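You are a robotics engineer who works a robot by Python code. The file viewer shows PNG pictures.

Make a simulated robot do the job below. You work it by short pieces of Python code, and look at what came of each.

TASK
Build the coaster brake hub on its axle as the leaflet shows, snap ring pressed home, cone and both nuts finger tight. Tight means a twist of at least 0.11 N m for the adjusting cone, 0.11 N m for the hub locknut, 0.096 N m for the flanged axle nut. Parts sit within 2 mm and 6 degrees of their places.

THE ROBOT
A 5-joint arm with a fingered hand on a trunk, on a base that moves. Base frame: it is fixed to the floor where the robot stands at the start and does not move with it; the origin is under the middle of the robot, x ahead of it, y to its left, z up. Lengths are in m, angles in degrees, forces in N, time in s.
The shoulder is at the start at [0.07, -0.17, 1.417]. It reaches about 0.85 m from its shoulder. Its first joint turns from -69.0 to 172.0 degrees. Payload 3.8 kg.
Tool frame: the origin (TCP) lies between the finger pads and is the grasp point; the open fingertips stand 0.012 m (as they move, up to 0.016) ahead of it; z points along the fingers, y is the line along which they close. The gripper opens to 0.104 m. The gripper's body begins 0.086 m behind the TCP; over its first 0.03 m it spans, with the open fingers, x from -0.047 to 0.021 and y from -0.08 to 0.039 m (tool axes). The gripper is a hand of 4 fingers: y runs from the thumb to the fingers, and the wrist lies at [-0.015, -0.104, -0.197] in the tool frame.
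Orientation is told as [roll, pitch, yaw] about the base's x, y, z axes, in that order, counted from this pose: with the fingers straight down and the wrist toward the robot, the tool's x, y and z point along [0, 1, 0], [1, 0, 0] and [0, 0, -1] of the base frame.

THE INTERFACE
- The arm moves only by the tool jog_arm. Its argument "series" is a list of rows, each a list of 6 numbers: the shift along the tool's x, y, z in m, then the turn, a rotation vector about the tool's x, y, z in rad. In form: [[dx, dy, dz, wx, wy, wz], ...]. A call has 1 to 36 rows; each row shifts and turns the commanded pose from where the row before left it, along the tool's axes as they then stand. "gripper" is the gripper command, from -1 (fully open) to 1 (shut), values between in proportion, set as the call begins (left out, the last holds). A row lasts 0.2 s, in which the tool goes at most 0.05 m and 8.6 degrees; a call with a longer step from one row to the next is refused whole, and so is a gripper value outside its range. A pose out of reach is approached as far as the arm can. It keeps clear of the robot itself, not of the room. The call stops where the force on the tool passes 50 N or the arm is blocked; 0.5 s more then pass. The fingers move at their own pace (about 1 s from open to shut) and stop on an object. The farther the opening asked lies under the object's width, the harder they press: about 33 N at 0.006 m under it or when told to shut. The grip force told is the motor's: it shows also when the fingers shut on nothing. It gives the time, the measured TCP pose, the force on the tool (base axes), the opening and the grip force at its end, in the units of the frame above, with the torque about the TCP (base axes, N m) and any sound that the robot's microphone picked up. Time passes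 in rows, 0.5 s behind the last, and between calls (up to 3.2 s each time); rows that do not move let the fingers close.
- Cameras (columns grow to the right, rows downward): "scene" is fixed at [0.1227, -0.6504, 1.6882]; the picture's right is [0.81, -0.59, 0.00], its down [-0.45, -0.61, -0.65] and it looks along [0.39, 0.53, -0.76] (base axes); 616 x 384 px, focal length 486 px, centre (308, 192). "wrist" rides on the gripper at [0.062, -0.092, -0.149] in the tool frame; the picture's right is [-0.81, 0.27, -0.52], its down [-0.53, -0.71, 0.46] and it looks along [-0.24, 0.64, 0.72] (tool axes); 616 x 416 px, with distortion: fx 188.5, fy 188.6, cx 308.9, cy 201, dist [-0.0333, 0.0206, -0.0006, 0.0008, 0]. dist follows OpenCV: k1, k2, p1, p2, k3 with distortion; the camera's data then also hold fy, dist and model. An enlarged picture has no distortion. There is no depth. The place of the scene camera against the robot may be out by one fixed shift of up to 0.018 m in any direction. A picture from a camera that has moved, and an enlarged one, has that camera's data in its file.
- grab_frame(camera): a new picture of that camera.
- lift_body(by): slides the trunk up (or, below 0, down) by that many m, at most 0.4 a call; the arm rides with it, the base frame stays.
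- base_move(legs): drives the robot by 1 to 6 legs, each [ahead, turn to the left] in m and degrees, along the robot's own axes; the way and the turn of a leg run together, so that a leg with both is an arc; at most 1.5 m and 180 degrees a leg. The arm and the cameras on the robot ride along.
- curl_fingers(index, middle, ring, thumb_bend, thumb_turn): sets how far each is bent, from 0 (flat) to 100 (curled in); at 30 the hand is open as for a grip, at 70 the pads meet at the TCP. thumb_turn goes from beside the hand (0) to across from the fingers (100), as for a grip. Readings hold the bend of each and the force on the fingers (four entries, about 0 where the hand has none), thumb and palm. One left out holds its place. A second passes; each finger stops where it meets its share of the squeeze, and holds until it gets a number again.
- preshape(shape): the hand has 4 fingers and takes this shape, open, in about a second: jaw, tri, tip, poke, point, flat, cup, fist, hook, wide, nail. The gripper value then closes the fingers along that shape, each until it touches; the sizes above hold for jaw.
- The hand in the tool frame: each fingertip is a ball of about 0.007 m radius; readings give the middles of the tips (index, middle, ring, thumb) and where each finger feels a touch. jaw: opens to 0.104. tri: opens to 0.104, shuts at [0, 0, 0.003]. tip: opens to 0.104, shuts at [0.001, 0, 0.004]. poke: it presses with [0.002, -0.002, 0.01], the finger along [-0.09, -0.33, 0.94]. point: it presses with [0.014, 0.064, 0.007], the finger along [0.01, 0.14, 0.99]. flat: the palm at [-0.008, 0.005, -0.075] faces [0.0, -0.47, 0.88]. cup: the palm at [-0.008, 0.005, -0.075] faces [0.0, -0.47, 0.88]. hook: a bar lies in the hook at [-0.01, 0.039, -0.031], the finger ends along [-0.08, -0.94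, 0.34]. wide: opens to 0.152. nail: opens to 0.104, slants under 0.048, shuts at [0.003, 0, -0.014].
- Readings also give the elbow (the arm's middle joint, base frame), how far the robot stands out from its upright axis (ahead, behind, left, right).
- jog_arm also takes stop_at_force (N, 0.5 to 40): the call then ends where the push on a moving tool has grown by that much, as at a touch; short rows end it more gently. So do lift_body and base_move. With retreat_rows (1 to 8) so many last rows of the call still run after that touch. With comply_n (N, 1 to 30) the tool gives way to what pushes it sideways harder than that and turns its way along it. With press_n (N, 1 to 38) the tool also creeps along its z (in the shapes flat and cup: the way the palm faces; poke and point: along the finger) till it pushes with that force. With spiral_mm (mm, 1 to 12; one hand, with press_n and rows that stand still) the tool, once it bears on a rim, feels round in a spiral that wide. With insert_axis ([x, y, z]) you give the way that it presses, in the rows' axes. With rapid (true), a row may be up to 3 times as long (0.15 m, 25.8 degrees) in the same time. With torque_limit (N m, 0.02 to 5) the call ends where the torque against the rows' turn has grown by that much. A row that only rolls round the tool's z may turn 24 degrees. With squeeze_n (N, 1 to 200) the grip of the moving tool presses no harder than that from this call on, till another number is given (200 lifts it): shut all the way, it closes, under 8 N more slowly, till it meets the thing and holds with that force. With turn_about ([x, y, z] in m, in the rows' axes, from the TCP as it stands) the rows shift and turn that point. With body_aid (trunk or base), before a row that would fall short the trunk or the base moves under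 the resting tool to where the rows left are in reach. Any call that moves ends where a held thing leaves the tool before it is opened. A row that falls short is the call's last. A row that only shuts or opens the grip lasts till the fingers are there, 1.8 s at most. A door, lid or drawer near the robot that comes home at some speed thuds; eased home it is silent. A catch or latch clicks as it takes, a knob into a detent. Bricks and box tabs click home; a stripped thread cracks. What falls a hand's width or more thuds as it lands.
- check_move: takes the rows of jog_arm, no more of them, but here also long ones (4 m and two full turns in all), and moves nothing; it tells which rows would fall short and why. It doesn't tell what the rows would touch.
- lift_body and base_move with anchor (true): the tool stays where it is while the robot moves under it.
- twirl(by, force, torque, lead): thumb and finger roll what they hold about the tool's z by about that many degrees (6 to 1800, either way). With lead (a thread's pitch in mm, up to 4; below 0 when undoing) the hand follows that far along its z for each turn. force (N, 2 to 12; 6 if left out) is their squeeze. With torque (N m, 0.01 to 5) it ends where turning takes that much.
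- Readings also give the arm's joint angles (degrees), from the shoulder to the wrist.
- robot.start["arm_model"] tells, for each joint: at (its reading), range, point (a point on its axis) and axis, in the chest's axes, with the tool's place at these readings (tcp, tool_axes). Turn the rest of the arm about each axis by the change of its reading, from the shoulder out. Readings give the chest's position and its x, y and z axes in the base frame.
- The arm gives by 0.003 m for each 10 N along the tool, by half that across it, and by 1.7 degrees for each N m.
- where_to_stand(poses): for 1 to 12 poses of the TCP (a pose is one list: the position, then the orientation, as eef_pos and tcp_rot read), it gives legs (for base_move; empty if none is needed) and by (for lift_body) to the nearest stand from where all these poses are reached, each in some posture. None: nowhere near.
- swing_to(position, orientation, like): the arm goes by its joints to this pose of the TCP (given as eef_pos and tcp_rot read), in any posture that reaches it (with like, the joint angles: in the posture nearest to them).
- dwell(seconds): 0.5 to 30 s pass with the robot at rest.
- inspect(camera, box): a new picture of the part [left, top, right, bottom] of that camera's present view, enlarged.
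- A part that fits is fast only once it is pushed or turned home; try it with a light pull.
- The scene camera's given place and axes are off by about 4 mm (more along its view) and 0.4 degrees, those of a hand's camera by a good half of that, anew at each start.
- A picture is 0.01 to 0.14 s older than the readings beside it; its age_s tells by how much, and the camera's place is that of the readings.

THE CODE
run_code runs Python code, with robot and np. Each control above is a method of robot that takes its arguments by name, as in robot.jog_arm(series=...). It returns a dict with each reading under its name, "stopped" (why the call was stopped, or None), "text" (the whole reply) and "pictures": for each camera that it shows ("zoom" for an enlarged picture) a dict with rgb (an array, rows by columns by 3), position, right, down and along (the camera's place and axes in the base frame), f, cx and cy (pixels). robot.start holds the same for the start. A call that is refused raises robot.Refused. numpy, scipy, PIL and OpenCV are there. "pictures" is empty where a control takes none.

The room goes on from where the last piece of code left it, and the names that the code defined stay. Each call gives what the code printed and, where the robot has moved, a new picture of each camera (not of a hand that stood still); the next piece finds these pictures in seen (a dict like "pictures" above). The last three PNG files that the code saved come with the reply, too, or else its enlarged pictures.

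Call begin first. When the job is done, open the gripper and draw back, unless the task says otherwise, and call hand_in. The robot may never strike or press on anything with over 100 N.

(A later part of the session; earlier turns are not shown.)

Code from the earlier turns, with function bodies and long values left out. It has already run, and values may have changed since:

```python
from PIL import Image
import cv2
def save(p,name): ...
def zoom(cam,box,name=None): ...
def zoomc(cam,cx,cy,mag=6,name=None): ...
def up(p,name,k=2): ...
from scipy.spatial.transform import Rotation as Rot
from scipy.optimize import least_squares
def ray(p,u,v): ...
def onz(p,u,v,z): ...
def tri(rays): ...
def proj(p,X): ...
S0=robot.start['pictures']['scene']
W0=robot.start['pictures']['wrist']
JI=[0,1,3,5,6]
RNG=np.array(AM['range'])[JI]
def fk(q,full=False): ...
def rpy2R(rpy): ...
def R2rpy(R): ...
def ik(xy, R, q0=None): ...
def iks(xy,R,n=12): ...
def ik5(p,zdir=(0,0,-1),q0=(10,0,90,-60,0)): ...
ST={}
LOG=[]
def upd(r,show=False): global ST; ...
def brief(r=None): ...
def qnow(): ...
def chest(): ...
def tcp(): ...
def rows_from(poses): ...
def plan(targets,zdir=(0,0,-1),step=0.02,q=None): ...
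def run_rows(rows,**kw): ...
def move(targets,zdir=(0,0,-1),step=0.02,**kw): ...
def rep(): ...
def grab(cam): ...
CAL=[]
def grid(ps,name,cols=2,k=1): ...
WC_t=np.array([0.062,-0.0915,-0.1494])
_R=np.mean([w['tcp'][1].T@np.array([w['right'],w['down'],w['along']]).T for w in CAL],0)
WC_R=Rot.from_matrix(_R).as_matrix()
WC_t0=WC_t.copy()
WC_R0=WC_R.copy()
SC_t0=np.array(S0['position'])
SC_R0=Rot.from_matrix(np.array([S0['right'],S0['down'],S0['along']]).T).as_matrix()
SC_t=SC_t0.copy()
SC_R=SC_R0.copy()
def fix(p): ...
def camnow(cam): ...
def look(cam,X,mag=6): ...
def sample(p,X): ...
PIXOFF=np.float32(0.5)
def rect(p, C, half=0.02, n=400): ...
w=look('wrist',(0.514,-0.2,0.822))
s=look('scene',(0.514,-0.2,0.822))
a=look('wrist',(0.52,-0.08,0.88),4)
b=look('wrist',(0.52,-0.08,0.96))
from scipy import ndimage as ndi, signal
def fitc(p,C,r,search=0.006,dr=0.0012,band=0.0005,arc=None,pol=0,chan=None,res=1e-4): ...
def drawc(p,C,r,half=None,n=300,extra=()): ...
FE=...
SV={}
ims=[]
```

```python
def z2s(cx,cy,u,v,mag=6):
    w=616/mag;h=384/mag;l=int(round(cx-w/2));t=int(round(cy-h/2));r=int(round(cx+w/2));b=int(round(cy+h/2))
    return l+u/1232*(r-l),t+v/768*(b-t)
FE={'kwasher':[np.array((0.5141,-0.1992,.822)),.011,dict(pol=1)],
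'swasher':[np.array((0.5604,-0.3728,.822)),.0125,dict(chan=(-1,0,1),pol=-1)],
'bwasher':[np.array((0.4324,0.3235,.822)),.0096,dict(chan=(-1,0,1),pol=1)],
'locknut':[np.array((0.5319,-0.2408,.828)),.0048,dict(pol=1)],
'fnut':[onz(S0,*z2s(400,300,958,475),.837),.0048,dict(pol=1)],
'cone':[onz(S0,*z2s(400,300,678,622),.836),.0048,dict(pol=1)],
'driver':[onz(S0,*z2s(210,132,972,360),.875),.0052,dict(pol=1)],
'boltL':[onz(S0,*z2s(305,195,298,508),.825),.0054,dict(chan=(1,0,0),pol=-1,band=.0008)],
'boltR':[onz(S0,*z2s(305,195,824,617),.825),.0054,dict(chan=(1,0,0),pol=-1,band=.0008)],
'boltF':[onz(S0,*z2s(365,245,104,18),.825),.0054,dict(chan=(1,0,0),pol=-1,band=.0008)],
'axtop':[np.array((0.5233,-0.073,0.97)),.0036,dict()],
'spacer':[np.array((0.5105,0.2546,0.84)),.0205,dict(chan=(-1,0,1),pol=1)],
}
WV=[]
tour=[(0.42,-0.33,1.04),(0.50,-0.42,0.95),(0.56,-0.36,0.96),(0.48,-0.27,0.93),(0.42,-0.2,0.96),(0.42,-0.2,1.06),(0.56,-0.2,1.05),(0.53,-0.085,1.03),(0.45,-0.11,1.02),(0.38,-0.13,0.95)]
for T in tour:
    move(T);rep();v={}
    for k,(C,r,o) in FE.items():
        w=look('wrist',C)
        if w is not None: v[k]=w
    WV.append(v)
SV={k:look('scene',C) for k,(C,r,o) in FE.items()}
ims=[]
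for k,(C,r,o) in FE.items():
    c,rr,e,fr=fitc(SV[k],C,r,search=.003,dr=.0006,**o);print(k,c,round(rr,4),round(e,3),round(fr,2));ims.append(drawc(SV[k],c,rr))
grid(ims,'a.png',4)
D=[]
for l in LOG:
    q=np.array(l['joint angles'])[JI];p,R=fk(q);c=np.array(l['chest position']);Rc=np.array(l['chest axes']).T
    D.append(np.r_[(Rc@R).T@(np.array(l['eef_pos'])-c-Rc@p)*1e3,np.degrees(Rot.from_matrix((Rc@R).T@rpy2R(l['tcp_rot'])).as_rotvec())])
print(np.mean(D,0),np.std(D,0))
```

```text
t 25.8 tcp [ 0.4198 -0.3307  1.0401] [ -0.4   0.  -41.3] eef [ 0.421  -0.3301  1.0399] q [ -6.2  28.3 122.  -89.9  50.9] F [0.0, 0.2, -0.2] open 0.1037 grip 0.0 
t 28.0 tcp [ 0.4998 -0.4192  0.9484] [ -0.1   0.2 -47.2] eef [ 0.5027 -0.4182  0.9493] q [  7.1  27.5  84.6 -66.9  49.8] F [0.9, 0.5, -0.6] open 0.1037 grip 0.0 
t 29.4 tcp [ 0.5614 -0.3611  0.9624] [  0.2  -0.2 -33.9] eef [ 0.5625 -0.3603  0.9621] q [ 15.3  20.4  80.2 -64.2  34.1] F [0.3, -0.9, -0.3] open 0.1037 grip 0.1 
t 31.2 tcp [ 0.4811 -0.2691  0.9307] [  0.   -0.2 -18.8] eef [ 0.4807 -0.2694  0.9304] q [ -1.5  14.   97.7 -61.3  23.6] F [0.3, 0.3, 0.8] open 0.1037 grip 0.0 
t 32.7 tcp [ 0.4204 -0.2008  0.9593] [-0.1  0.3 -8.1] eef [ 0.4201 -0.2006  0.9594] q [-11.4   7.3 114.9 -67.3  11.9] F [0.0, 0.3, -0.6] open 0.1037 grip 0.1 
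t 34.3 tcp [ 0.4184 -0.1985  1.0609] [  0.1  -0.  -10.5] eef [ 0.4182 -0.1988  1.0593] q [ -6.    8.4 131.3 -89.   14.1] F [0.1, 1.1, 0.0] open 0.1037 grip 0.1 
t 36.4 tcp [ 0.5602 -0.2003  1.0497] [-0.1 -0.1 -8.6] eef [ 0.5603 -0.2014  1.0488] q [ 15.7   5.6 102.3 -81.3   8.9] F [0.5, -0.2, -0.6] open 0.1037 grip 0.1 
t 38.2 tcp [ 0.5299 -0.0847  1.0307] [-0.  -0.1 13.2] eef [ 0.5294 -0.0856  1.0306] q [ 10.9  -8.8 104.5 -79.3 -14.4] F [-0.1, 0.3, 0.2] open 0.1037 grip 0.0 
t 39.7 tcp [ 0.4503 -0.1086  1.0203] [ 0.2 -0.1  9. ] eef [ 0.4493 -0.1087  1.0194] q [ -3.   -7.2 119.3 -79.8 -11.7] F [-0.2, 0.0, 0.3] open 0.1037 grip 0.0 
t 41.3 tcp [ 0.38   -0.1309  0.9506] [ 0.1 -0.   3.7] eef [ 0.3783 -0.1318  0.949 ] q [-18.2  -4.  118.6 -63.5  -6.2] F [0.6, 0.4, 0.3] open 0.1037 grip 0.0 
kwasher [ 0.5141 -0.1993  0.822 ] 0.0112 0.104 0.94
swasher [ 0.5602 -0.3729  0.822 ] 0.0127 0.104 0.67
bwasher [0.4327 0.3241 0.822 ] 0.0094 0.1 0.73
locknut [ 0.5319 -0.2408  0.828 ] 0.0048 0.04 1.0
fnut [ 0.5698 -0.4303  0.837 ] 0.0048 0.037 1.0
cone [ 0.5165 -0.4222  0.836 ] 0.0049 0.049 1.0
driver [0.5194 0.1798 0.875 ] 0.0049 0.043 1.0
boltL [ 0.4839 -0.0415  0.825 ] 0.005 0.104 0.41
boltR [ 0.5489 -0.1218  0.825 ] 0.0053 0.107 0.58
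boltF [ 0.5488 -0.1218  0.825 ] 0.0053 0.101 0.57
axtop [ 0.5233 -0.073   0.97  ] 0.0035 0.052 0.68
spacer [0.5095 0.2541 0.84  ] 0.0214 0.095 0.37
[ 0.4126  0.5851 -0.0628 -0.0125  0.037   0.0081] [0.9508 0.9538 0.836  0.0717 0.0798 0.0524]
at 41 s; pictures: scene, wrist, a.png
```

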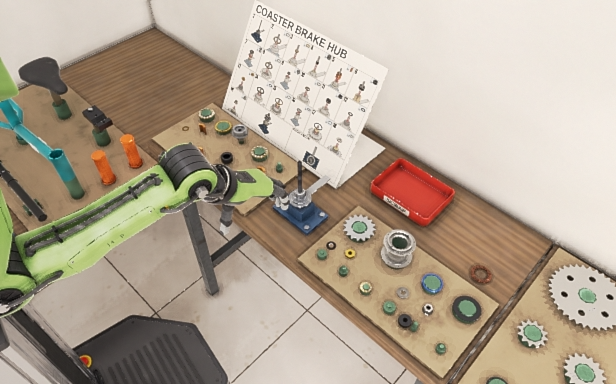

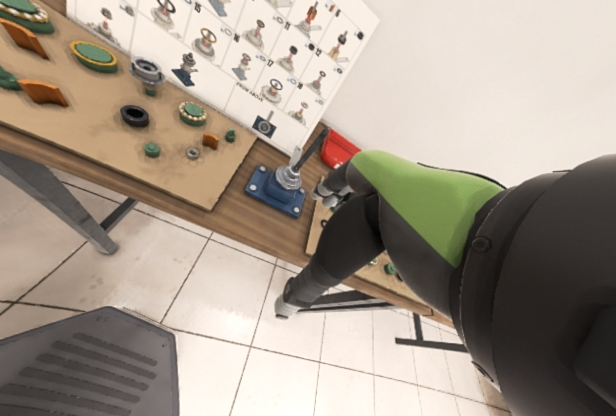

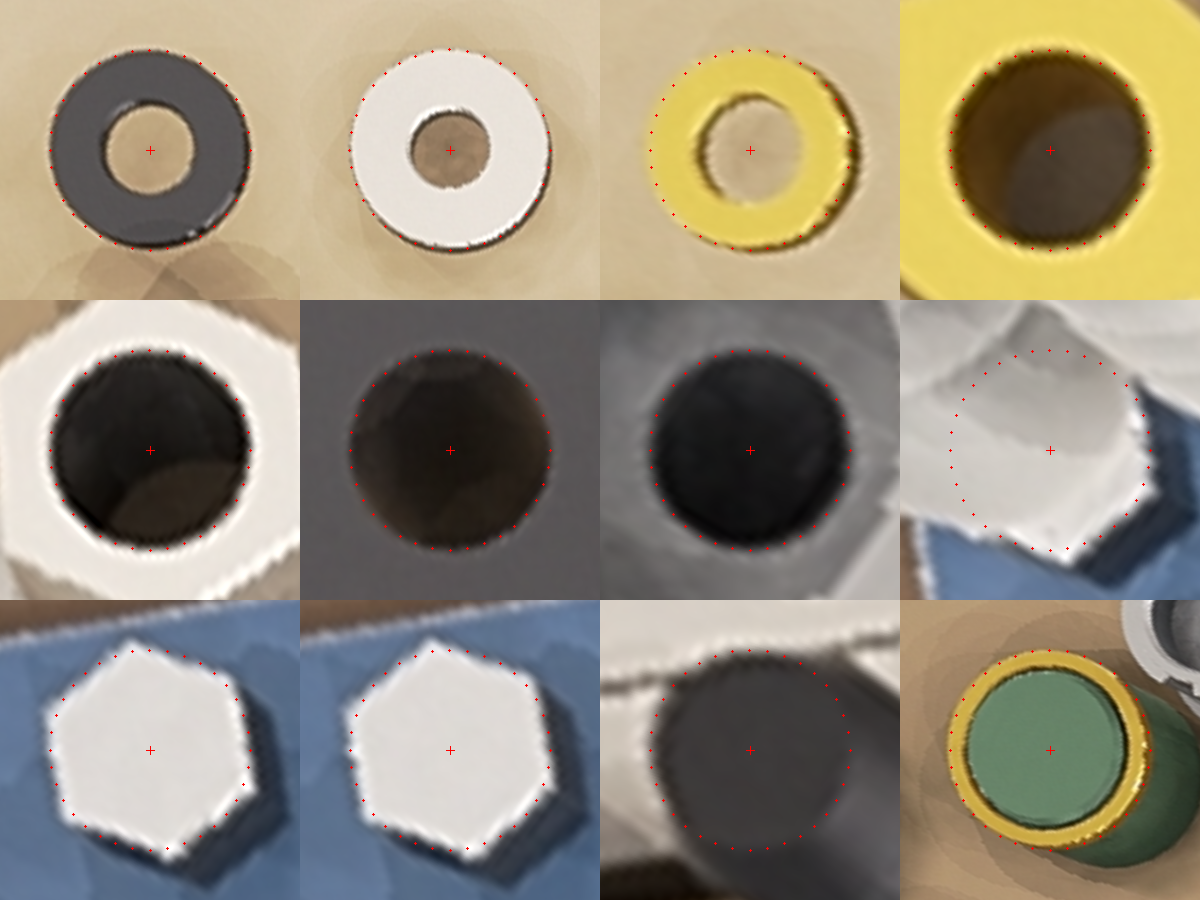

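```python
OBS=[]
use=['kwasher','swasher','bwasher','locknut','fnut','cone','driver','boltR','axtop']
for k in use:
    C,r,o=FE[k];c,rr,e,fr=fitc(SV[k],C,r,search=.003,dr=.0006,**o);OBS.append(dict(k=k,i=-1,p=SV[k],uv=proj(SV[k],c)[0]))
ims=[];cand={}
for i,v in enumerate(WV):
    for k in use:
        C,r,o=FE[k]
        if k in v:
            c,rr,e,fr=fitc(v[k],C,r,search=.012,dr=.0004,**o);im=drawc(v[k],c,rr,n=130)
            cv2.putText(im,'%d %.2f'%(i,fr),(2,12),0,.45,(255,0,255),1);cand[i,k]=(c,rr,fr)
        else: im=np.zeros((130,130,3),np.uint8)
        ims.append(im)
grid(ims,'a.png',len(use))
```

```text
at 41 s; pictures: a.png
```

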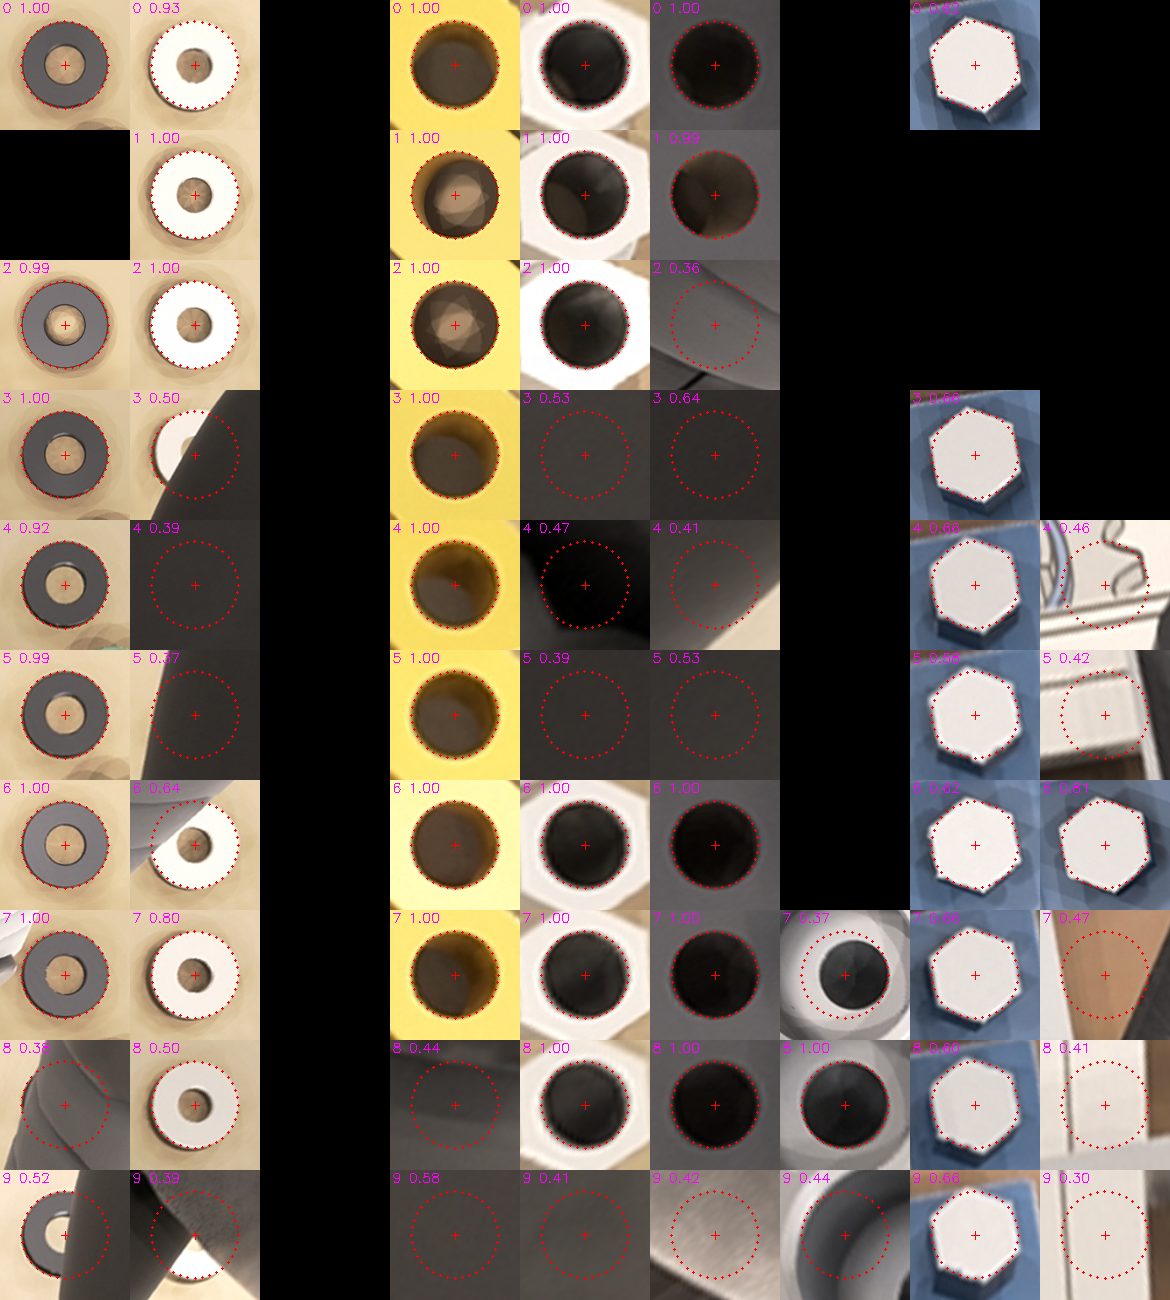

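```python
for (i,k),(c,rr,fr) in cand.items():
    if (fr>0.9 and k!='axtop') or (k=='boltR'): OBS.append(dict(k=k,i=i,p=WV[i][k],uv=proj(WV[i][k],c)[0]))
def BA(OBS,verbose=True):
    global WC_t,WC_R,SC_t,SC_R
    ks=sorted(set(o['k'] for o in OBS));ks=[k for k in ks if sum(o['k']==k for o in OBS)>1];ob=[o for o in OBS if o['k'] in ks]
    ps=sorted(set(o['i'] for o in ob if o['i']>=0));np_=len(ps)
    x0=np.r_[np.zeros(12),np.concatenate([FE[k][0] for k in ks])*1e3,np.zeros(5*np_)]
    qs={o['i']:o['p'] for o in ob if o['i']>=0}
    def f(x,ret=False):
        wt=WC_t0+x[:3]*1e-3;wR=Rot.from_rotvec(x[3:6]*1e-3).as_matrix()@WC_R0
        st=SC_t0+x[6:9]*1e-3;sR=Rot.from_rotvec(x[9:12]*1e-3).as_matrix()@SC_R0
        P=x[12:12+3*len(ks)].reshape(-1,3)*1e-3;dq=x[12+3*len(ks):].reshape(-1,5)
        cams={-1:(st,sR)}
        for n,i in enumerate(ps):
            p=qs[i];t,R=p['tcp'];p0,R0=fk(p['q']);p1,R1=fk(p['q']+dq[n])
            t=t+R@R0.T@(p1-p0);R=R@R0.T@R1;cams[i]=(t+R@wt,R@wR)
        e=[]
        for o in ob:
            t,M=cams[o['i']];c=M.T@(P[ks.index(o['k'])]-t);p=o['p']
            e.append((np.array([p['cx'],p['cy']])+p['f']*c[:2]/c[2]-o['uv'])*c[2]/p['f']*1e3)
        e=np.array(e)
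        if ret: return wt,wR,st,sR,P,dq,e
        return np.r_[e.ravel()/0.12,x[:3]/2.5,x[3:6]/5,x[6:9]/10,x[9:12]/7,dq.ravel()/0.035]
    r=least_squares(f,x0,loss='soft_l1',f_scale=2)
    WC_t,WC_R,SC_t,SC_R,P,dq,e=f(r.x,True)
    sd=np.sqrt(np.diag(np.linalg.inv(r.jac.T@r.jac)))
    for n,k in enumerate(ks): FE[k][0]=P[n]
    if verbose:
        print('wrist',r.x[:6].round(2),sd[:6].round(2));print('scene',r.x[6:12].round(2),sd[6:12].round(2))
        for n,k in enumerate(ks): print(k,P[n],sd[12+3*n:15+3*n].round(2))
        print('rms',np.sqrt((e**2).mean()),'dq',dq.std(0));print([(o['i'],o['k'],ee.round(2).tolist()) for o,ee in zip(ob,e) if np.abs(ee).max()>0.3])
    for o in OBS: fix(o['p'])
BA(OBS)
for v in WV+[SV]:
    for p in v.values(): fix(p)
grid([WV[i]['axtop'] for i in (4,5,6,7,8,9)],'a.png',2)
```

```text
wrist [ 0.04 -0.44 -0.27 -2.52  2.05 -0.09] [0.61 0.71 2.45 1.47 1.29 2.07]
scene [ 1.63 -1.57 -7.21 -2.8  -2.08 -3.99] [3.39 2.72 4.09 2.97 3.95 2.49]
boltR [ 0.5531 -0.129   0.8197] [0.85 0.93 2.53]
cone [ 0.5214 -0.4274  0.8276] [0.71 0.94 2.55]
driver [0.5289 0.1804 0.8604] [2.07 2.8  4.05]
fnut [ 0.5768 -0.4348  0.825 ] [0.78 1.04 2.57]
kwasher [ 0.5188 -0.2054  0.8154] [0.74 0.86 2.52]
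locknut [ 0.537  -0.2464  0.8204] [0.72 0.89 2.51]
swasher [ 0.5642 -0.379   0.8161] [0.75 0.98 2.56]
rms 0.049247366013112026 dq [0.0226 0.0497 0.0182 0.0161 0.0133]
[]
at 41 s; pictures: a.png
```

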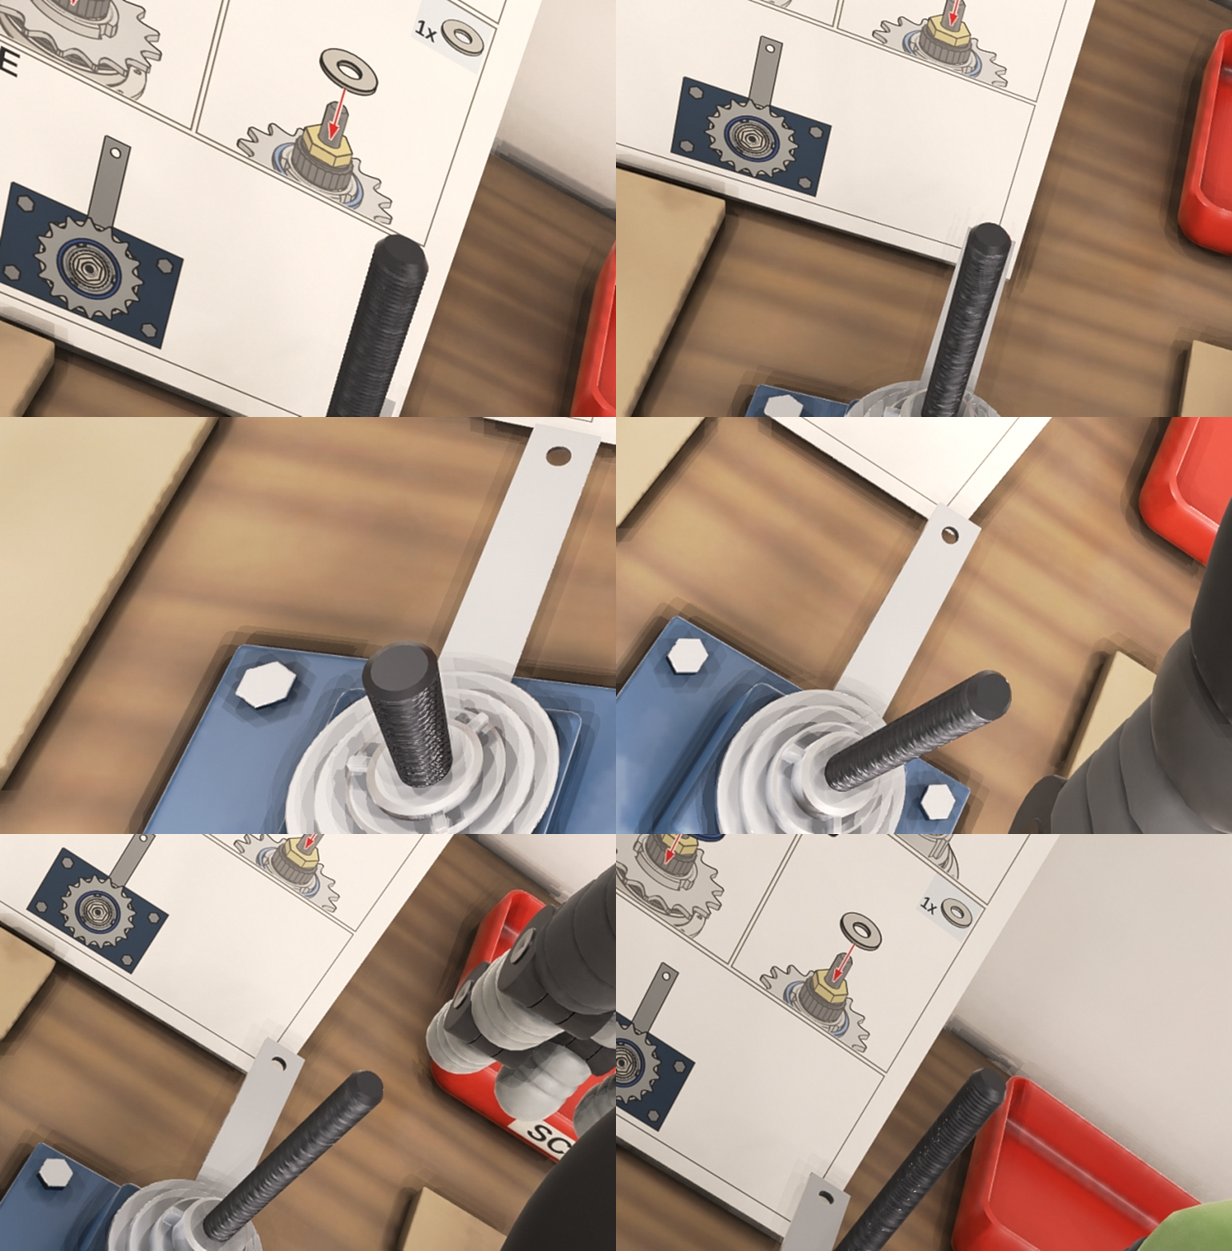

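```python
X,e=tri([ray(WV[i]['axtop'],*uv) for i,uv in zip((4,5,6,7,8,9),[(400,249),(373,236),(400,253),(374,273),(366,250),(373,246)])]);print(X,np.array(e)*1e3)
FE['axtop'][0]=X
OBS=[o for o in OBS if o['k'] not in('axtop','driver')]
ims=[]
for k,iis in (('axtop',(-1,4,5,6,7,8,9)),('driver',(-1,7,8))):
    for i in iis:
        p=SV[k] if i<0 else WV[i][k];C,r,o=FE[k]
        c,rr,e,fr=fitc(p,C,r,search=.001 if k=='axtop' else .004,dr=.0003,band=.0003,**o);print(k,i,c,rr,fr);ims.append(drawc(p,c,rr,n=240))
        OBS.append(dict(k=k,i=i,p=p,uv=proj(p,c)[0]))
grid(ims,'a.png',5)
BA(OBS)
for v in WV+[SV]:
    for p in v.values(): fix(p)
```

```text
[ 0.5199 -0.0887  0.976 ] [0.5753 0.6709 0.1659 0.82   0.5545 0.2501]
axtop -1 [ 0.5208 -0.0894  0.976 ] 0.003468273532818351 0.6777777777777778
axtop 4 [ 0.5205 -0.0899  0.976 ] 0.003490436583519779 0.4888888888888889
axtop 5 [ 0.5208 -0.0884  0.976 ] 0.00350144585481801 0.8444444444444444
axtop 6 [ 0.5204 -0.0884  0.976 ] 0.003533751097741368 0.9444444444444444
axtop 7 [ 0.5192 -0.0897  0.976 ] 0.004201032162838805 0.3888888888888889
axtop 8 [ 0.5211 -0.0891  0.976 ] 0.003508650232822611 0.8333333333333334
axtop 9 [ 0.5207 -0.0895  0.976 ] 0.003504204112029503 0.8222222222222222
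driver -1 [0.5289 0.1804 0.8604] 0.00488651396987911 1.0
driver 7 [0.5282 0.1794 0.8604] 0.00492803278096903 1.0
driver 8 [0.5296 0.1812 0.8604] 0.004938372091470266 1.0
wrist [ 0.23 -1.12 -0.09 -4.11  2.01 -1.94] [0.52 0.63 2.44 1.35 1.22 1.8 ]
scene [-2.29 -0.92 -8.65 -3.62 -7.18 -2.8 ] [1.89 1.24 2.71 1.47 1.76 1.89]
axtop [ 0.5198 -0.0888  0.9762] [0.73 0.75 2.47]
boltR [ 0.553  -0.1285  0.8199] [0.82 0.85 2.51]
cone [ 0.5217 -0.4269  0.8276] [0.69 0.87 2.53]
driver [0.5288 0.1821 0.8591] [1.27 1.4  2.82]
fnut [ 0.5772 -0.4342  0.8252] [0.76 0.96 2.53]
kwasher [ 0.5188 -0.205   0.8156] [0.72 0.8  2.51]
locknut [ 0.537  -0.2459  0.8207] [0.71 0.82 2.5 ]
swasher [ 0.5645 -0.3784  0.8163] [0.73 0.91 2.53]
rms 0.07702211577026548 dq [0.0314 0.0504 0.0304 0.0211 0.0237]
[(7, 'axtop', [0.36, -0.16])]
at 41 s; pictures: a.png
```

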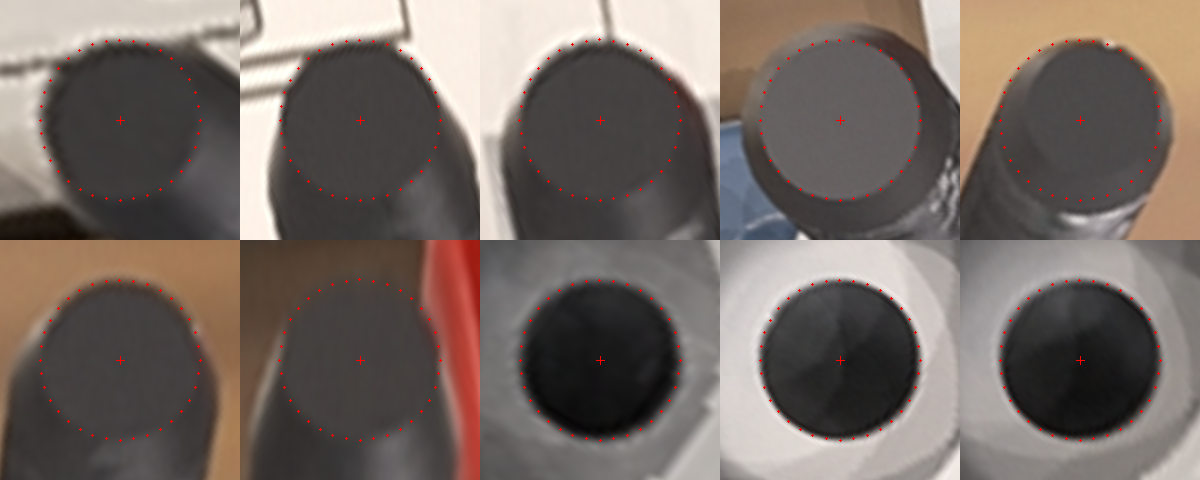

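```python
OBS=[o for o in OBS if not(o['k']=='axtop' and o['i']==7)];BA(OBS)
for v in WV+[SV]:
    for p in v.values(): fix(p)
AXL=FE['axtop'][0].copy()
def side(p,C,hw=0.03,hh=0.03,res=1e-4,rings=(),ticks=True):
    """picture on the upright plane through C that faces the camera"""
    C=np.array(C,float);d=C-p['position'];d[2]=0;d/=np.linalg.norm(d);e=np.array([d[1],-d[0],0])
    nw,nh=int(2*hw/res),int(2*hh/res)
    a=(np.arange(nw)+.5)*res-hw;b=hh-(np.arange(nh)+.5)*res
    X=C+a[None,:,None]*e+b[:,None,None]*np.array([0,0,1.])
    im=np.clip(sample(p,X),0,255).astype(np.uint8).copy()
    def topix(P):
        o=p['position'];t=((C-o)@d)/((P-o)@d);Q=o+(P-o)*t[:,None]-C
        return np.stack([(Q@e+hw)/res,(hh-Q[:,2])/res],1)
    for rg in rings:
        r,z=rg[:2];c0=rg[2] if len(rg)>2 else C
        th=np.radians(np.arange(0,360,8));P=np.stack([c0[0]+r*np.cos(th),c0[1]+r*np.sin(th),0*th+z],1)
        for u,v in topix(P): cv2.circle(im,(int(u),int(v)),1,(255,0,0),-1)
    if ticks:
        for zz in range(int(np.ceil((C[2]-hh)*1e3)),int((C[2]+hh)*1e3)+1):
            v=int((C[2]+hh-zz*1e-3)/res);cv2.line(im,(0,v),(14 if zz%5==0 else 6,v),(0,0,255),1)
            if zz%5==0:
                cv2.putText(im,str(zz),(16,v+4),0,.4,(0,0,255),1);cv2.line(im,(nw//2-3,v),(nw//2+3,v),(0,0,255),1)
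        for aa in range(-int(hw*1e3),int(hw*1e3)+1):
            u=int((aa*1e-3+hw)/res);cv2.line(im,(u,nh-1),(u,nh-(14 if aa%5==0 else 6)),(0,0,255),1)
            if aa%5==0: cv2.putText(im,str(aa),(u-8,nh-17),0,.4,(0,0,255),1)
    return im
C=AXL*[1,1,0]+[0,0,0.875]
s=look('scene',C);w=look('wrist',C)
grid([side(s,C,.03,.04),side(w,C,.03,.04)],'a.png')
grid([rect(WV[6]['axtop'],AXL*[1,1,0]+[0,0,0.885],.025,600),rect(WV[7]['axtop'],AXL*[1,1,0]+[0,0,0.885],.025,600)],'b.png')
```

```text
wrist [ 0.25 -0.72 -0.06 -4.27  1.67 -0.9 ] [0.53 0.65 2.44 1.37 1.2  1.88]
scene [-1.76 -1.53 -8.25 -3.28 -6.49 -3.42] [1.9  1.23 2.71 1.46 1.77 1.97]
axtop [ 0.5204 -0.0891  0.9761] [0.75 0.79 2.47]
boltR [ 0.5535 -0.1288  0.8198] [0.83 0.87 2.51]
cone [ 0.5219 -0.4273  0.8275] [0.7  0.89 2.53]
driver [0.5291 0.1813 0.8598] [1.3  1.39 2.8 ]
fnut [ 0.5774 -0.4347  0.8251] [0.76 0.98 2.53]
kwasher [ 0.5192 -0.2053  0.8155] [0.73 0.82 2.51]
locknut [ 0.5374 -0.2463  0.8205] [0.72 0.84 2.5 ]
swasher [ 0.5648 -0.3789  0.8162] [0.74 0.93 2.53]
rms 0.06348519909748412 dq [0.0281 0.0501 0.0303 0.0269 0.0189]
[]
at 41 s; pictures: a.png, b.png
```

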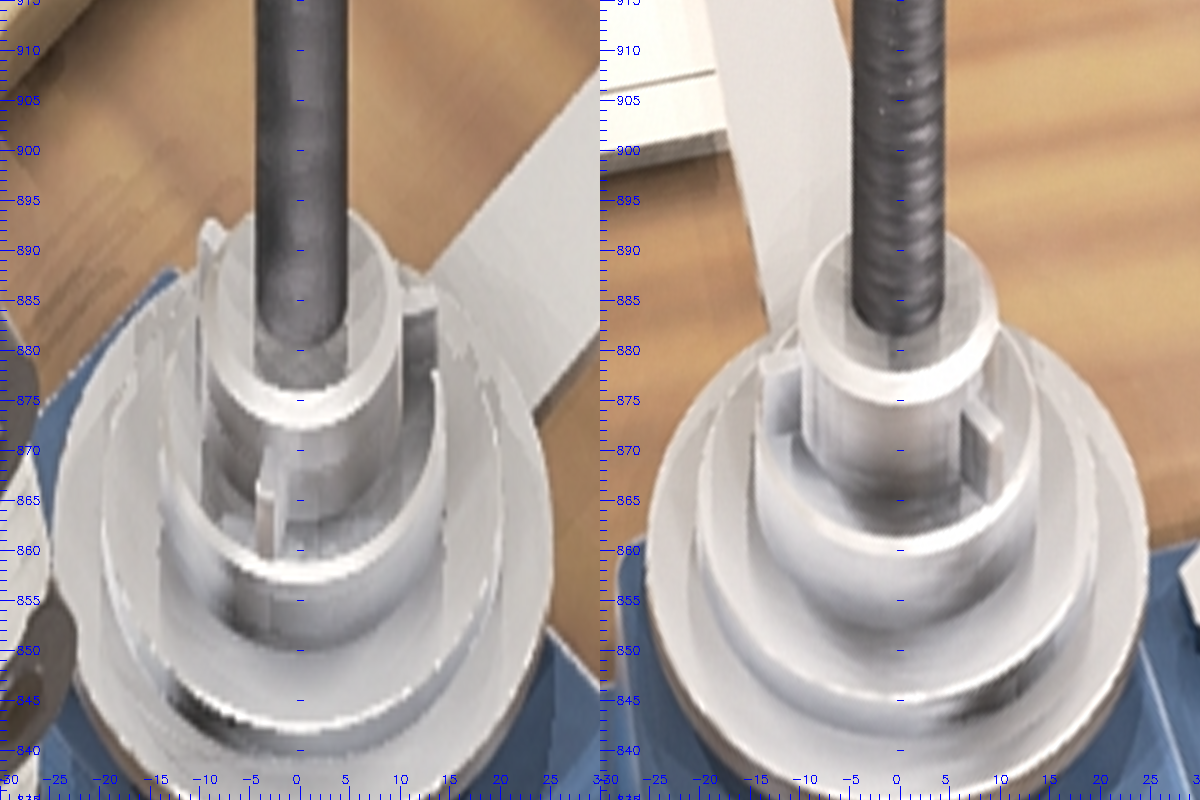

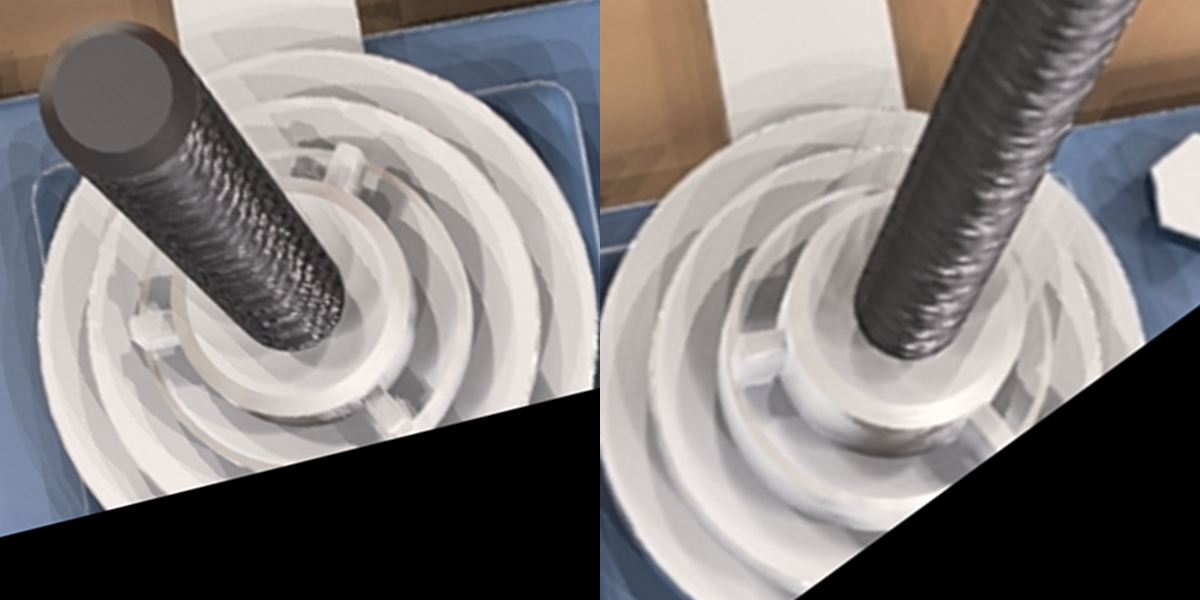

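```python
move([(0.38,-0.155,1.03)]);rep()
ims=[];imw=[]
def hand():
    print(ST['shape'],'open',ST['opening'],'bend',ST['bend'],'tips',ST['fingertips'],'ff',ST['finger forces'],'grip',ST['grip_force'])
def grip(g,n=1,**kw):
    return upd(robot.jog_arm(series=[[0]*6]*n,gripper=float(g),**kw))
for sh in ['tip','nail','tri']:
    upd(robot.preshape(shape=sh));hand()
    for g in (0.0,0.2,0.4,0.6,0.8):
        grip(g);hand()
        if g in(0.2,0.6):
            p,R=tcp();ims.append(look('scene',p+[0,0,.04],4));imw.append(look('wrist',p,2.5))
grid(ims,'a.png');grid(imw,'b.png')
```

```text
t 42.8 tcp [ 0.3805 -0.1551  1.0279] [-0.1  0.1 -0.1] eef [ 0.3799 -0.1561  1.0276] q [-15.    0.2 132.6 -80.7   0.2] F [-0.5, -0.7, 0.4] open 0.1037 grip 0.0 
tip open 0.0981 bend [31.0, 90.0, 93.0, 30.0, 97.0] tips [[-0.0002, 0.0583, 0.0022], [-0.0084, -0.0028, -0.0436], [-0.0246, -0.0077, -0.0516], [-0.0008, -0.0583, 0.0019]] ff [0.1, 0.1, 0.0, 0.0, 0.1, 0.0] grip 0.0
tip open 0.0497 bend [50.0, 93.0, 95.0, 51.0, 100.0] tips [[-0.0004, 0.0333, 0.0037], [-0.0088, -0.0035, -0.0472], [-0.0243, -0.0071, -0.0553], [0.0004, -0.0344, 0.0033]] ff [0.1, 0.0, 0.1, 0.0, 0.0, 0.1] grip 0.0
tip open 0.0412 bend [54.0, 93.0, 95.0, 55.0, 100.0] tips [[-0.0005, 0.0282, 0.0038], [-0.0088, -0.0035, -0.0472], [-0.0243, -0.0071, -0.0553], [0.0002, -0.0282, 0.0029]] ff [0.1, 0.0, 0.0, 0.0, 0.1, 0.1] grip 0.1
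tip open 0.0277 bend [58.0, 93.0, 95.0, 60.0, 100.0] tips [[0.0004, 0.0215, 0.0037], [-0.0088, -0.0035, -0.0472], [-0.0243, -0.0071, -0.0553], [-0.0002, -0.0216, 0.0025]] ff [0.0, 0.0, 0.0, 0.0, 0.0, 0.0] grip 0.0
tip open 0.0176 bend [63.0, 93.0, 95.0, 64.0, 100.0] tips [[0.0001, 0.0156, 0.004], [-0.0084, -0.0041, -0.0474], [-0.0254, -0.0071, -0.0552], [-0.0007, -0.0161, 0.0032]] ff [0.1, 0.0, 0.1, 0.0, 0.0, 0.0] grip 0.0
tip open 0.0116 bend [66.0, 93.0, 95.0, 66.0, 100.0] tips [[0.0007, 0.0128, 0.004], [-0.0084, -0.0034, -0.0463], [-0.0254, -0.0077, -0.0545], [0.0, -0.0126, 0.0019]] ff [0.1, 0.0, 0.0, 0.0, 0.1, 0.0] grip 0.1
nail open 0.0975 bend [31.0, 93.0, 95.0, 33.0, 97.0] tips [[0.0005, 0.057, 0.0027], [-0.0084, -0.0034, -0.0463], [-0.0254, -0.0077, -0.0545], [-0.0005, -0.0583, 0.0026]] ff [0.0, 0.0, 0.0, 0.1, 0.1, 0.0] grip 0.1
nail open 0.0548 bend [61.0, 94.0, 96.0, 39.0, 100.0] tips [[0.0014, 0.0272, -0.0082], [-0.0091, -0.0053, -0.0481], [-0.0256, -0.0066, -0.057], [0.0003, -0.0276, -0.0117]] ff [0.2, 0.0, 0.1, 0.1, 0.0, 0.0] grip 19.8
nail open 0.0411 bend [63.0, 93.0, 95.0, 42.0, 100.0] tips [[0.0011, 0.0287, -0.0125], [-0.0089, -0.0039, -0.0475], [-0.0238, -0.0069, -0.0566], [0.0013, -0.0274, -0.0154]] ff [0.0, 0.1, 0.0, 0.1, 0.1, 0.0] grip 0.1
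nail open 0.0309 bend [70.0, 93.0, 95.0, 50.0, 100.0] tips [[0.0023, 0.0229, -0.0133], [-0.0089, -0.0039, -0.0475], [-0.0238, -0.0069, -0.0566], [0.002, -0.0236, -0.0145]] ff [0.1, 0.0, 0.0, 0.0, 0.1, 0.0] grip 0.1
nail open 0.0192 bend [73.0, 94.0, 95.0, 50.0, 100.0] tips [[0.0029, 0.0157, -0.0152], [-0.0089, -0.003, -0.0479], [-0.0238, -0.0069, -0.0566], [0.003, -0.0166, -0.0165]] ff [0.0, 0.0, 0.0, 0.1, 0.0, 0.0] grip 0.0
nail open 0.0093 bend [74.0, 93.0, 95.0, 50.0, 100.0] tips [[0.0026, 0.0119, -0.0138], [-0.0094, -0.0042, -0.0467], [-0.0238, -0.0069, -0.0566], [0.0017, -0.0116, -0.0154]] ff [0.1, 0.1, 0.1, 0.0, 0.1, 0.0] grip 0.1
tri open 0.0939 bend [32.0, 33.0, 95.0, 35.0, 98.0] tips [[0.0065, 0.0583, 0.0031], [-0.009, 0.0559, 0.004], [-0.0238, -0.0069, -0.0566], [0.0015, -0.0581, 0.0015]] ff [0.1, 0.0, 0.0, 0.0, 0.1, 0.0] grip 0.0
tri open 0.0505 bend [50.0, 50.0, 95.0, 50.0, 100.0] tips [[0.0079, 0.0319, 0.0042], [-0.0087, 0.0327, 0.0039], [-0.0249, -0.0067, -0.054], [0.0, -0.033, 0.0031]] ff [0.0, 0.1, 0.0, 0.0, 0.1, 0.0] grip 0.1
tri open 0.0411 bend [54.0, 54.0, 95.0, 55.0, 100.0] tips [[0.008, 0.0281, 0.0034], [-0.0086, 0.0283, 0.0045], [-0.0249, -0.0067, -0.054], [0.0002, -0.0281, 0.0017]] ff [0.0, 0.0, 0.0, 0.1, 0.0, 0.1] grip 0.1
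tri open 0.0287 bend [59.0, 59.0, 95.0, 59.0, 100.0] tips [[0.0082, 0.021, 0.0044], [-0.0089, 0.021, 0.0046], [-0.025, -0.0074, -0.0557], [-0.0003, -0.0206, 0.0031]] ff [0.0, 0.0, 0.0, 0.1, 0.0, 0.0] grip 0.0
tri open 0.0186 bend [62.0, 62.0, 95.0, 63.0, 100.0] tips [[0.0079, 0.0171, 0.004], [-0.0085, 0.0177, 0.0039], [-0.025, -0.0071, -0.0554], [-0.0004, -0.0178, 0.0033]] ff [0.1, 0.0, 0.0, 0.1, 0.1, 0.0] grip 0.0
tri open 0.0099 bend [66.0, 66.0, 95.0, 66.0, 100.0] tips [[0.0086, 0.0117, 0.0046], [-0.009, 0.0117, 0.0041], [-0.025, -0.0071, -0.0554], [-0.0008, -0.0122, 0.0033]] ff [0.0, 0.0, 0.1, 0.1, 0.1, 0.1] grip 0.2
at 62 s; pictures: scene, wrist, a.png, b.png
```

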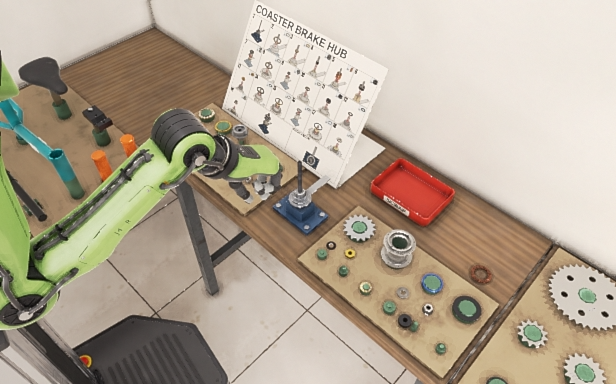

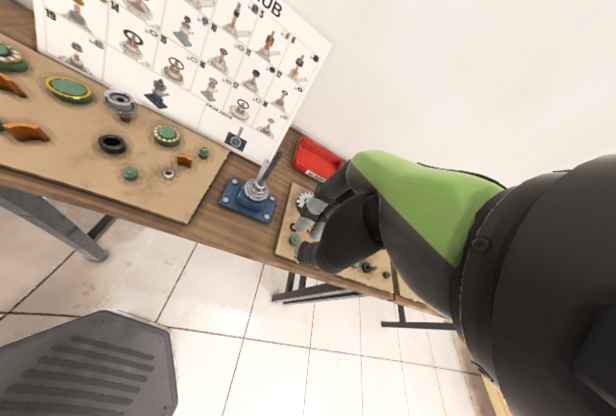

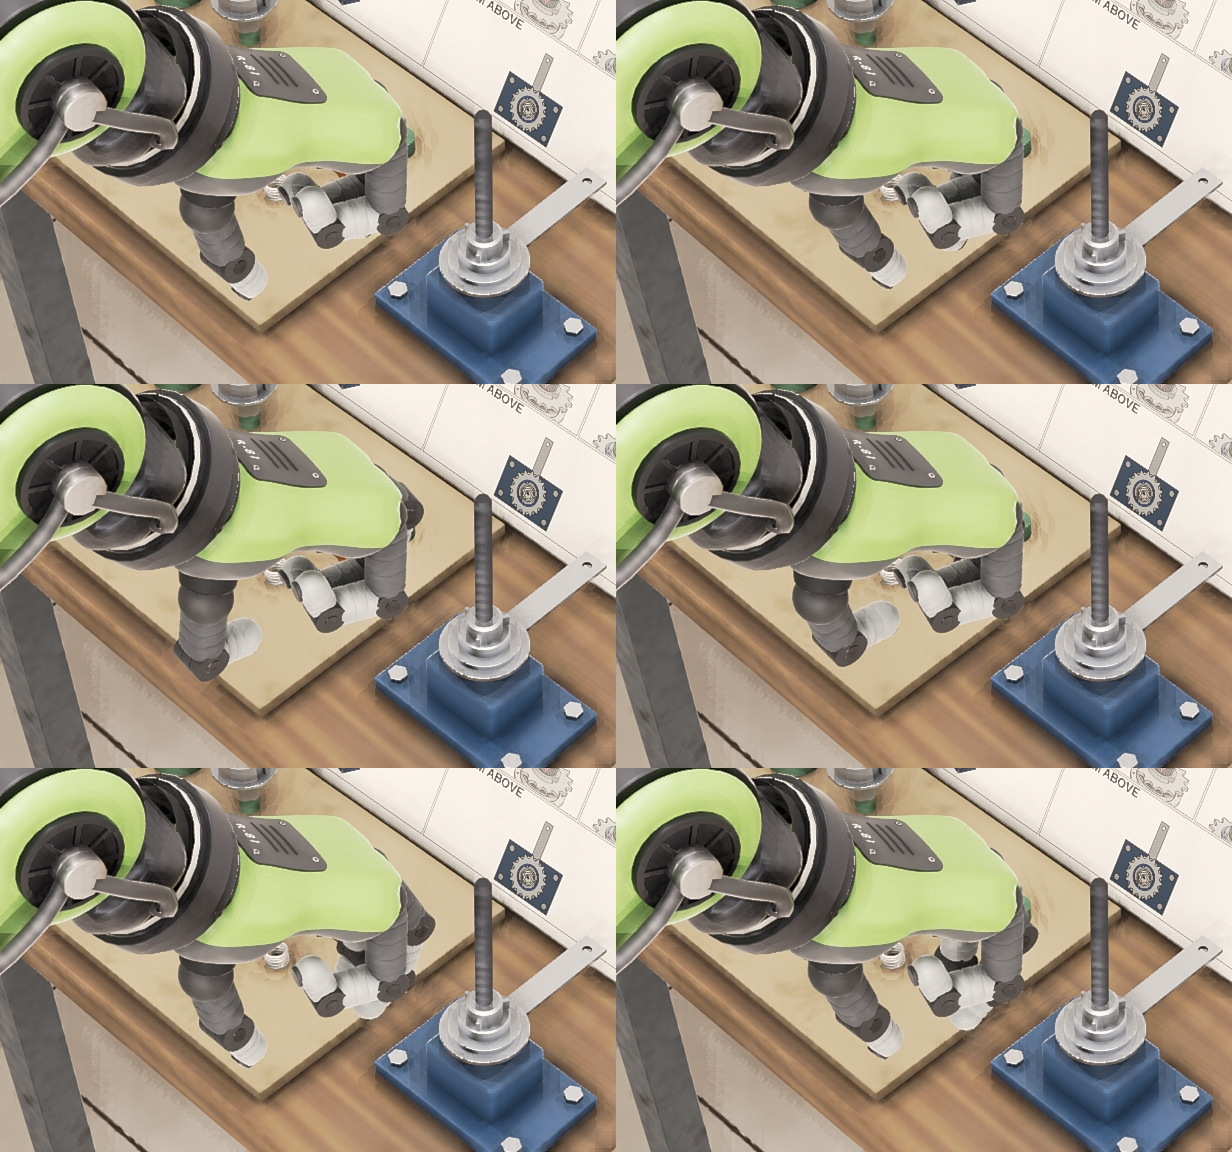

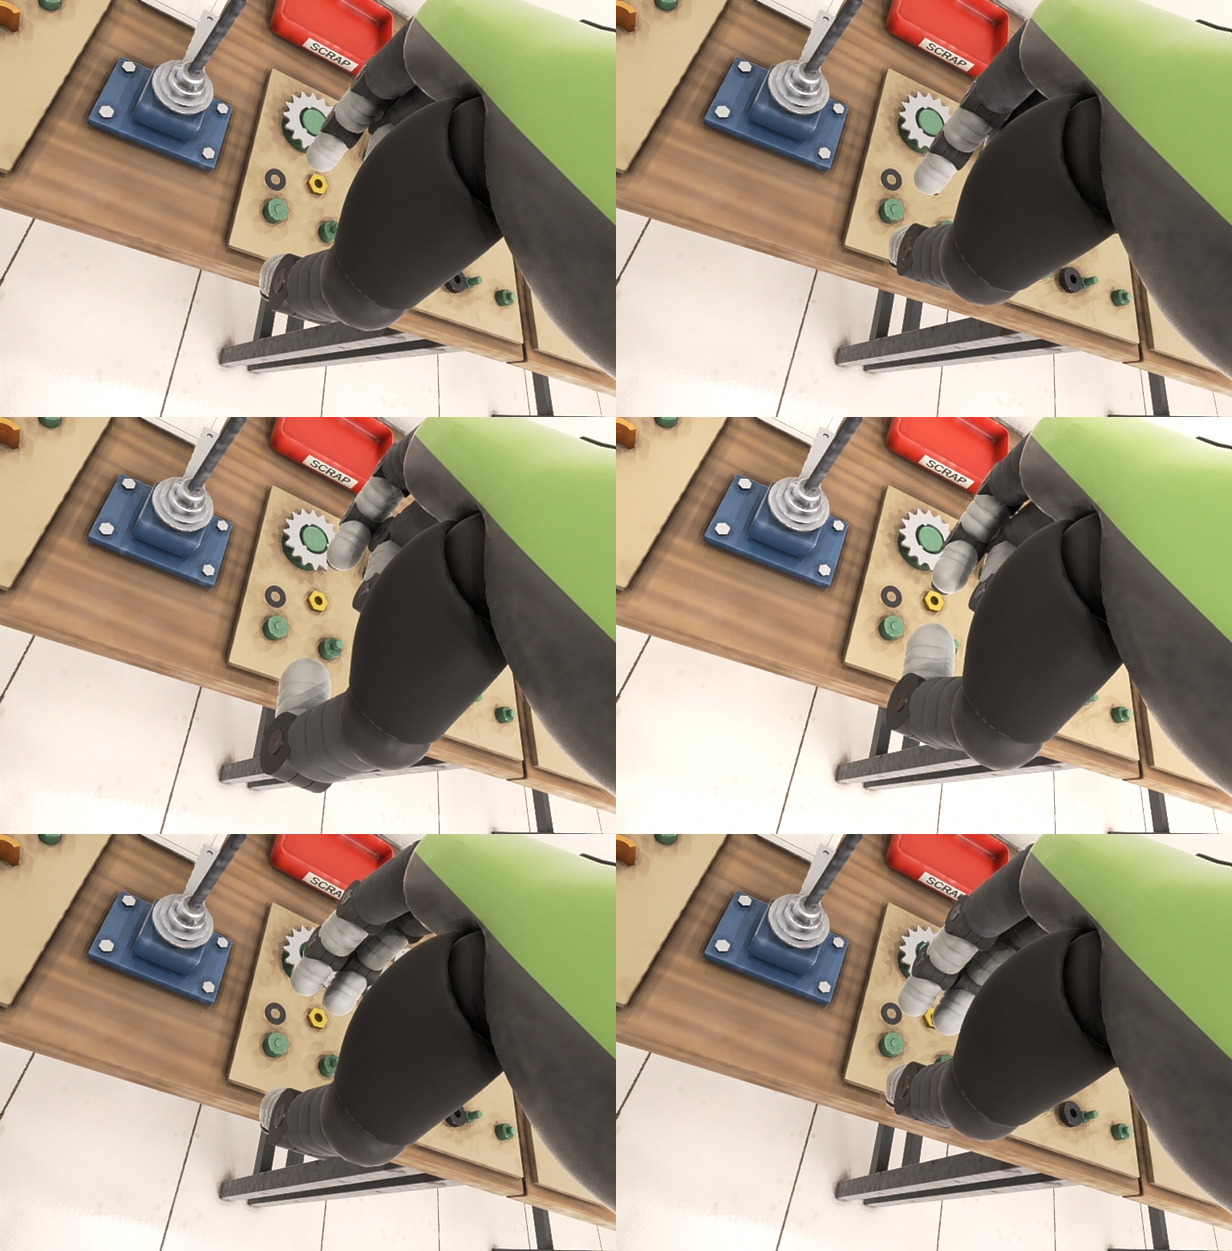

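```python
grip(0.0)
move([(0.40,-0.155,1.03)]);rep()
def turn(h):
    for it in range(2):
        c,Rc=chest();h0=np.degrees(np.arctan2(Rc[1,0],Rc[0,0]))
        if abs(h-h0)<0.7: break
        r=upd(robot.base_move(legs=[[0,float(h-h0)]]))
        if r['stopped']: print('STOPPED',r['stopped']);break
    c,Rc=chest();print('chest',c,'heading',np.degrees(np.arctan2(Rc[1,0],Rc[0,0])).round(2),ST['robot x, y, heading'])
turn(25);print(ST['text']);rep()
w25=grab('wrist');w25['cam']='wrist';fix(w25);up(w25,'a.png')
```

```text
t 63.5 tcp [ 0.4009 -0.1562  1.0307] [ 0.1  0.3 -0.4] eef [ 0.401  -0.1554  1.0304] q [-11.2   0.2 130.  -82.    0.5] F [0.1, -0.7, -0.2] open 0.0514 grip 0.1 
chest [-0.0005 -0.0003  1.4566] heading 25.09 [-0.0025, -0.0014, 25.2]
time: 65.3
eef_pos: [0.429, 0.0281, 1.0311]
tcp_rot: [0.1, 0.2, 24.7]
ft_force: [0.2, 0.2, -0.4]
ft_torque: [0.02, -0.02, 0.0]
opening: 0.0514
grip_force: 0.1
shape: tri
bend: [50.0, 50.0, 95.0, 51.0, 100.0]
finger forces: [0.0, 0.0, 0.0, 0.0, 0.0, 0.0]
fingertips: [[0.0099, 0.0332, 0.0037], [-0.0086, 0.0325, 0.0042], [-0.025, -0.0071, -0.0554], [-0.0005, -0.0337, 0.002]]
joint angles: [-11.2, 0.3, 0.0, 130.1, 0.0, -82.0, 0.6]
elbow: [0.1017, -0.1405, 1.1213]
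trunk travel left (down, up): [-0.909, 0.031]
robot x, y, heading: [-0.0025, -0.0014, 25.2]
stands out: [0.466, 0.272, 0.309, 0.309]
chest position: [-0.0005, -0.0003, 1.4566]
chest axes: [[0.9056, 0.4241, 0.0001], [-0.4241, 0.9056, 0.0003], [0.0, -0.0004, 1.0]]
t 65.3 tcp [0.4277 0.0284 1.0314] [ 0.1  0.1 24.7] eef [0.429  0.0281 1.0311] q [-11.2   0.3 130.1 -82.    0.6] F [0.2, 0.2, -0.4] open 0.0514 grip 0.1
at 65 s; pictures: scene, wrist, a.png
```

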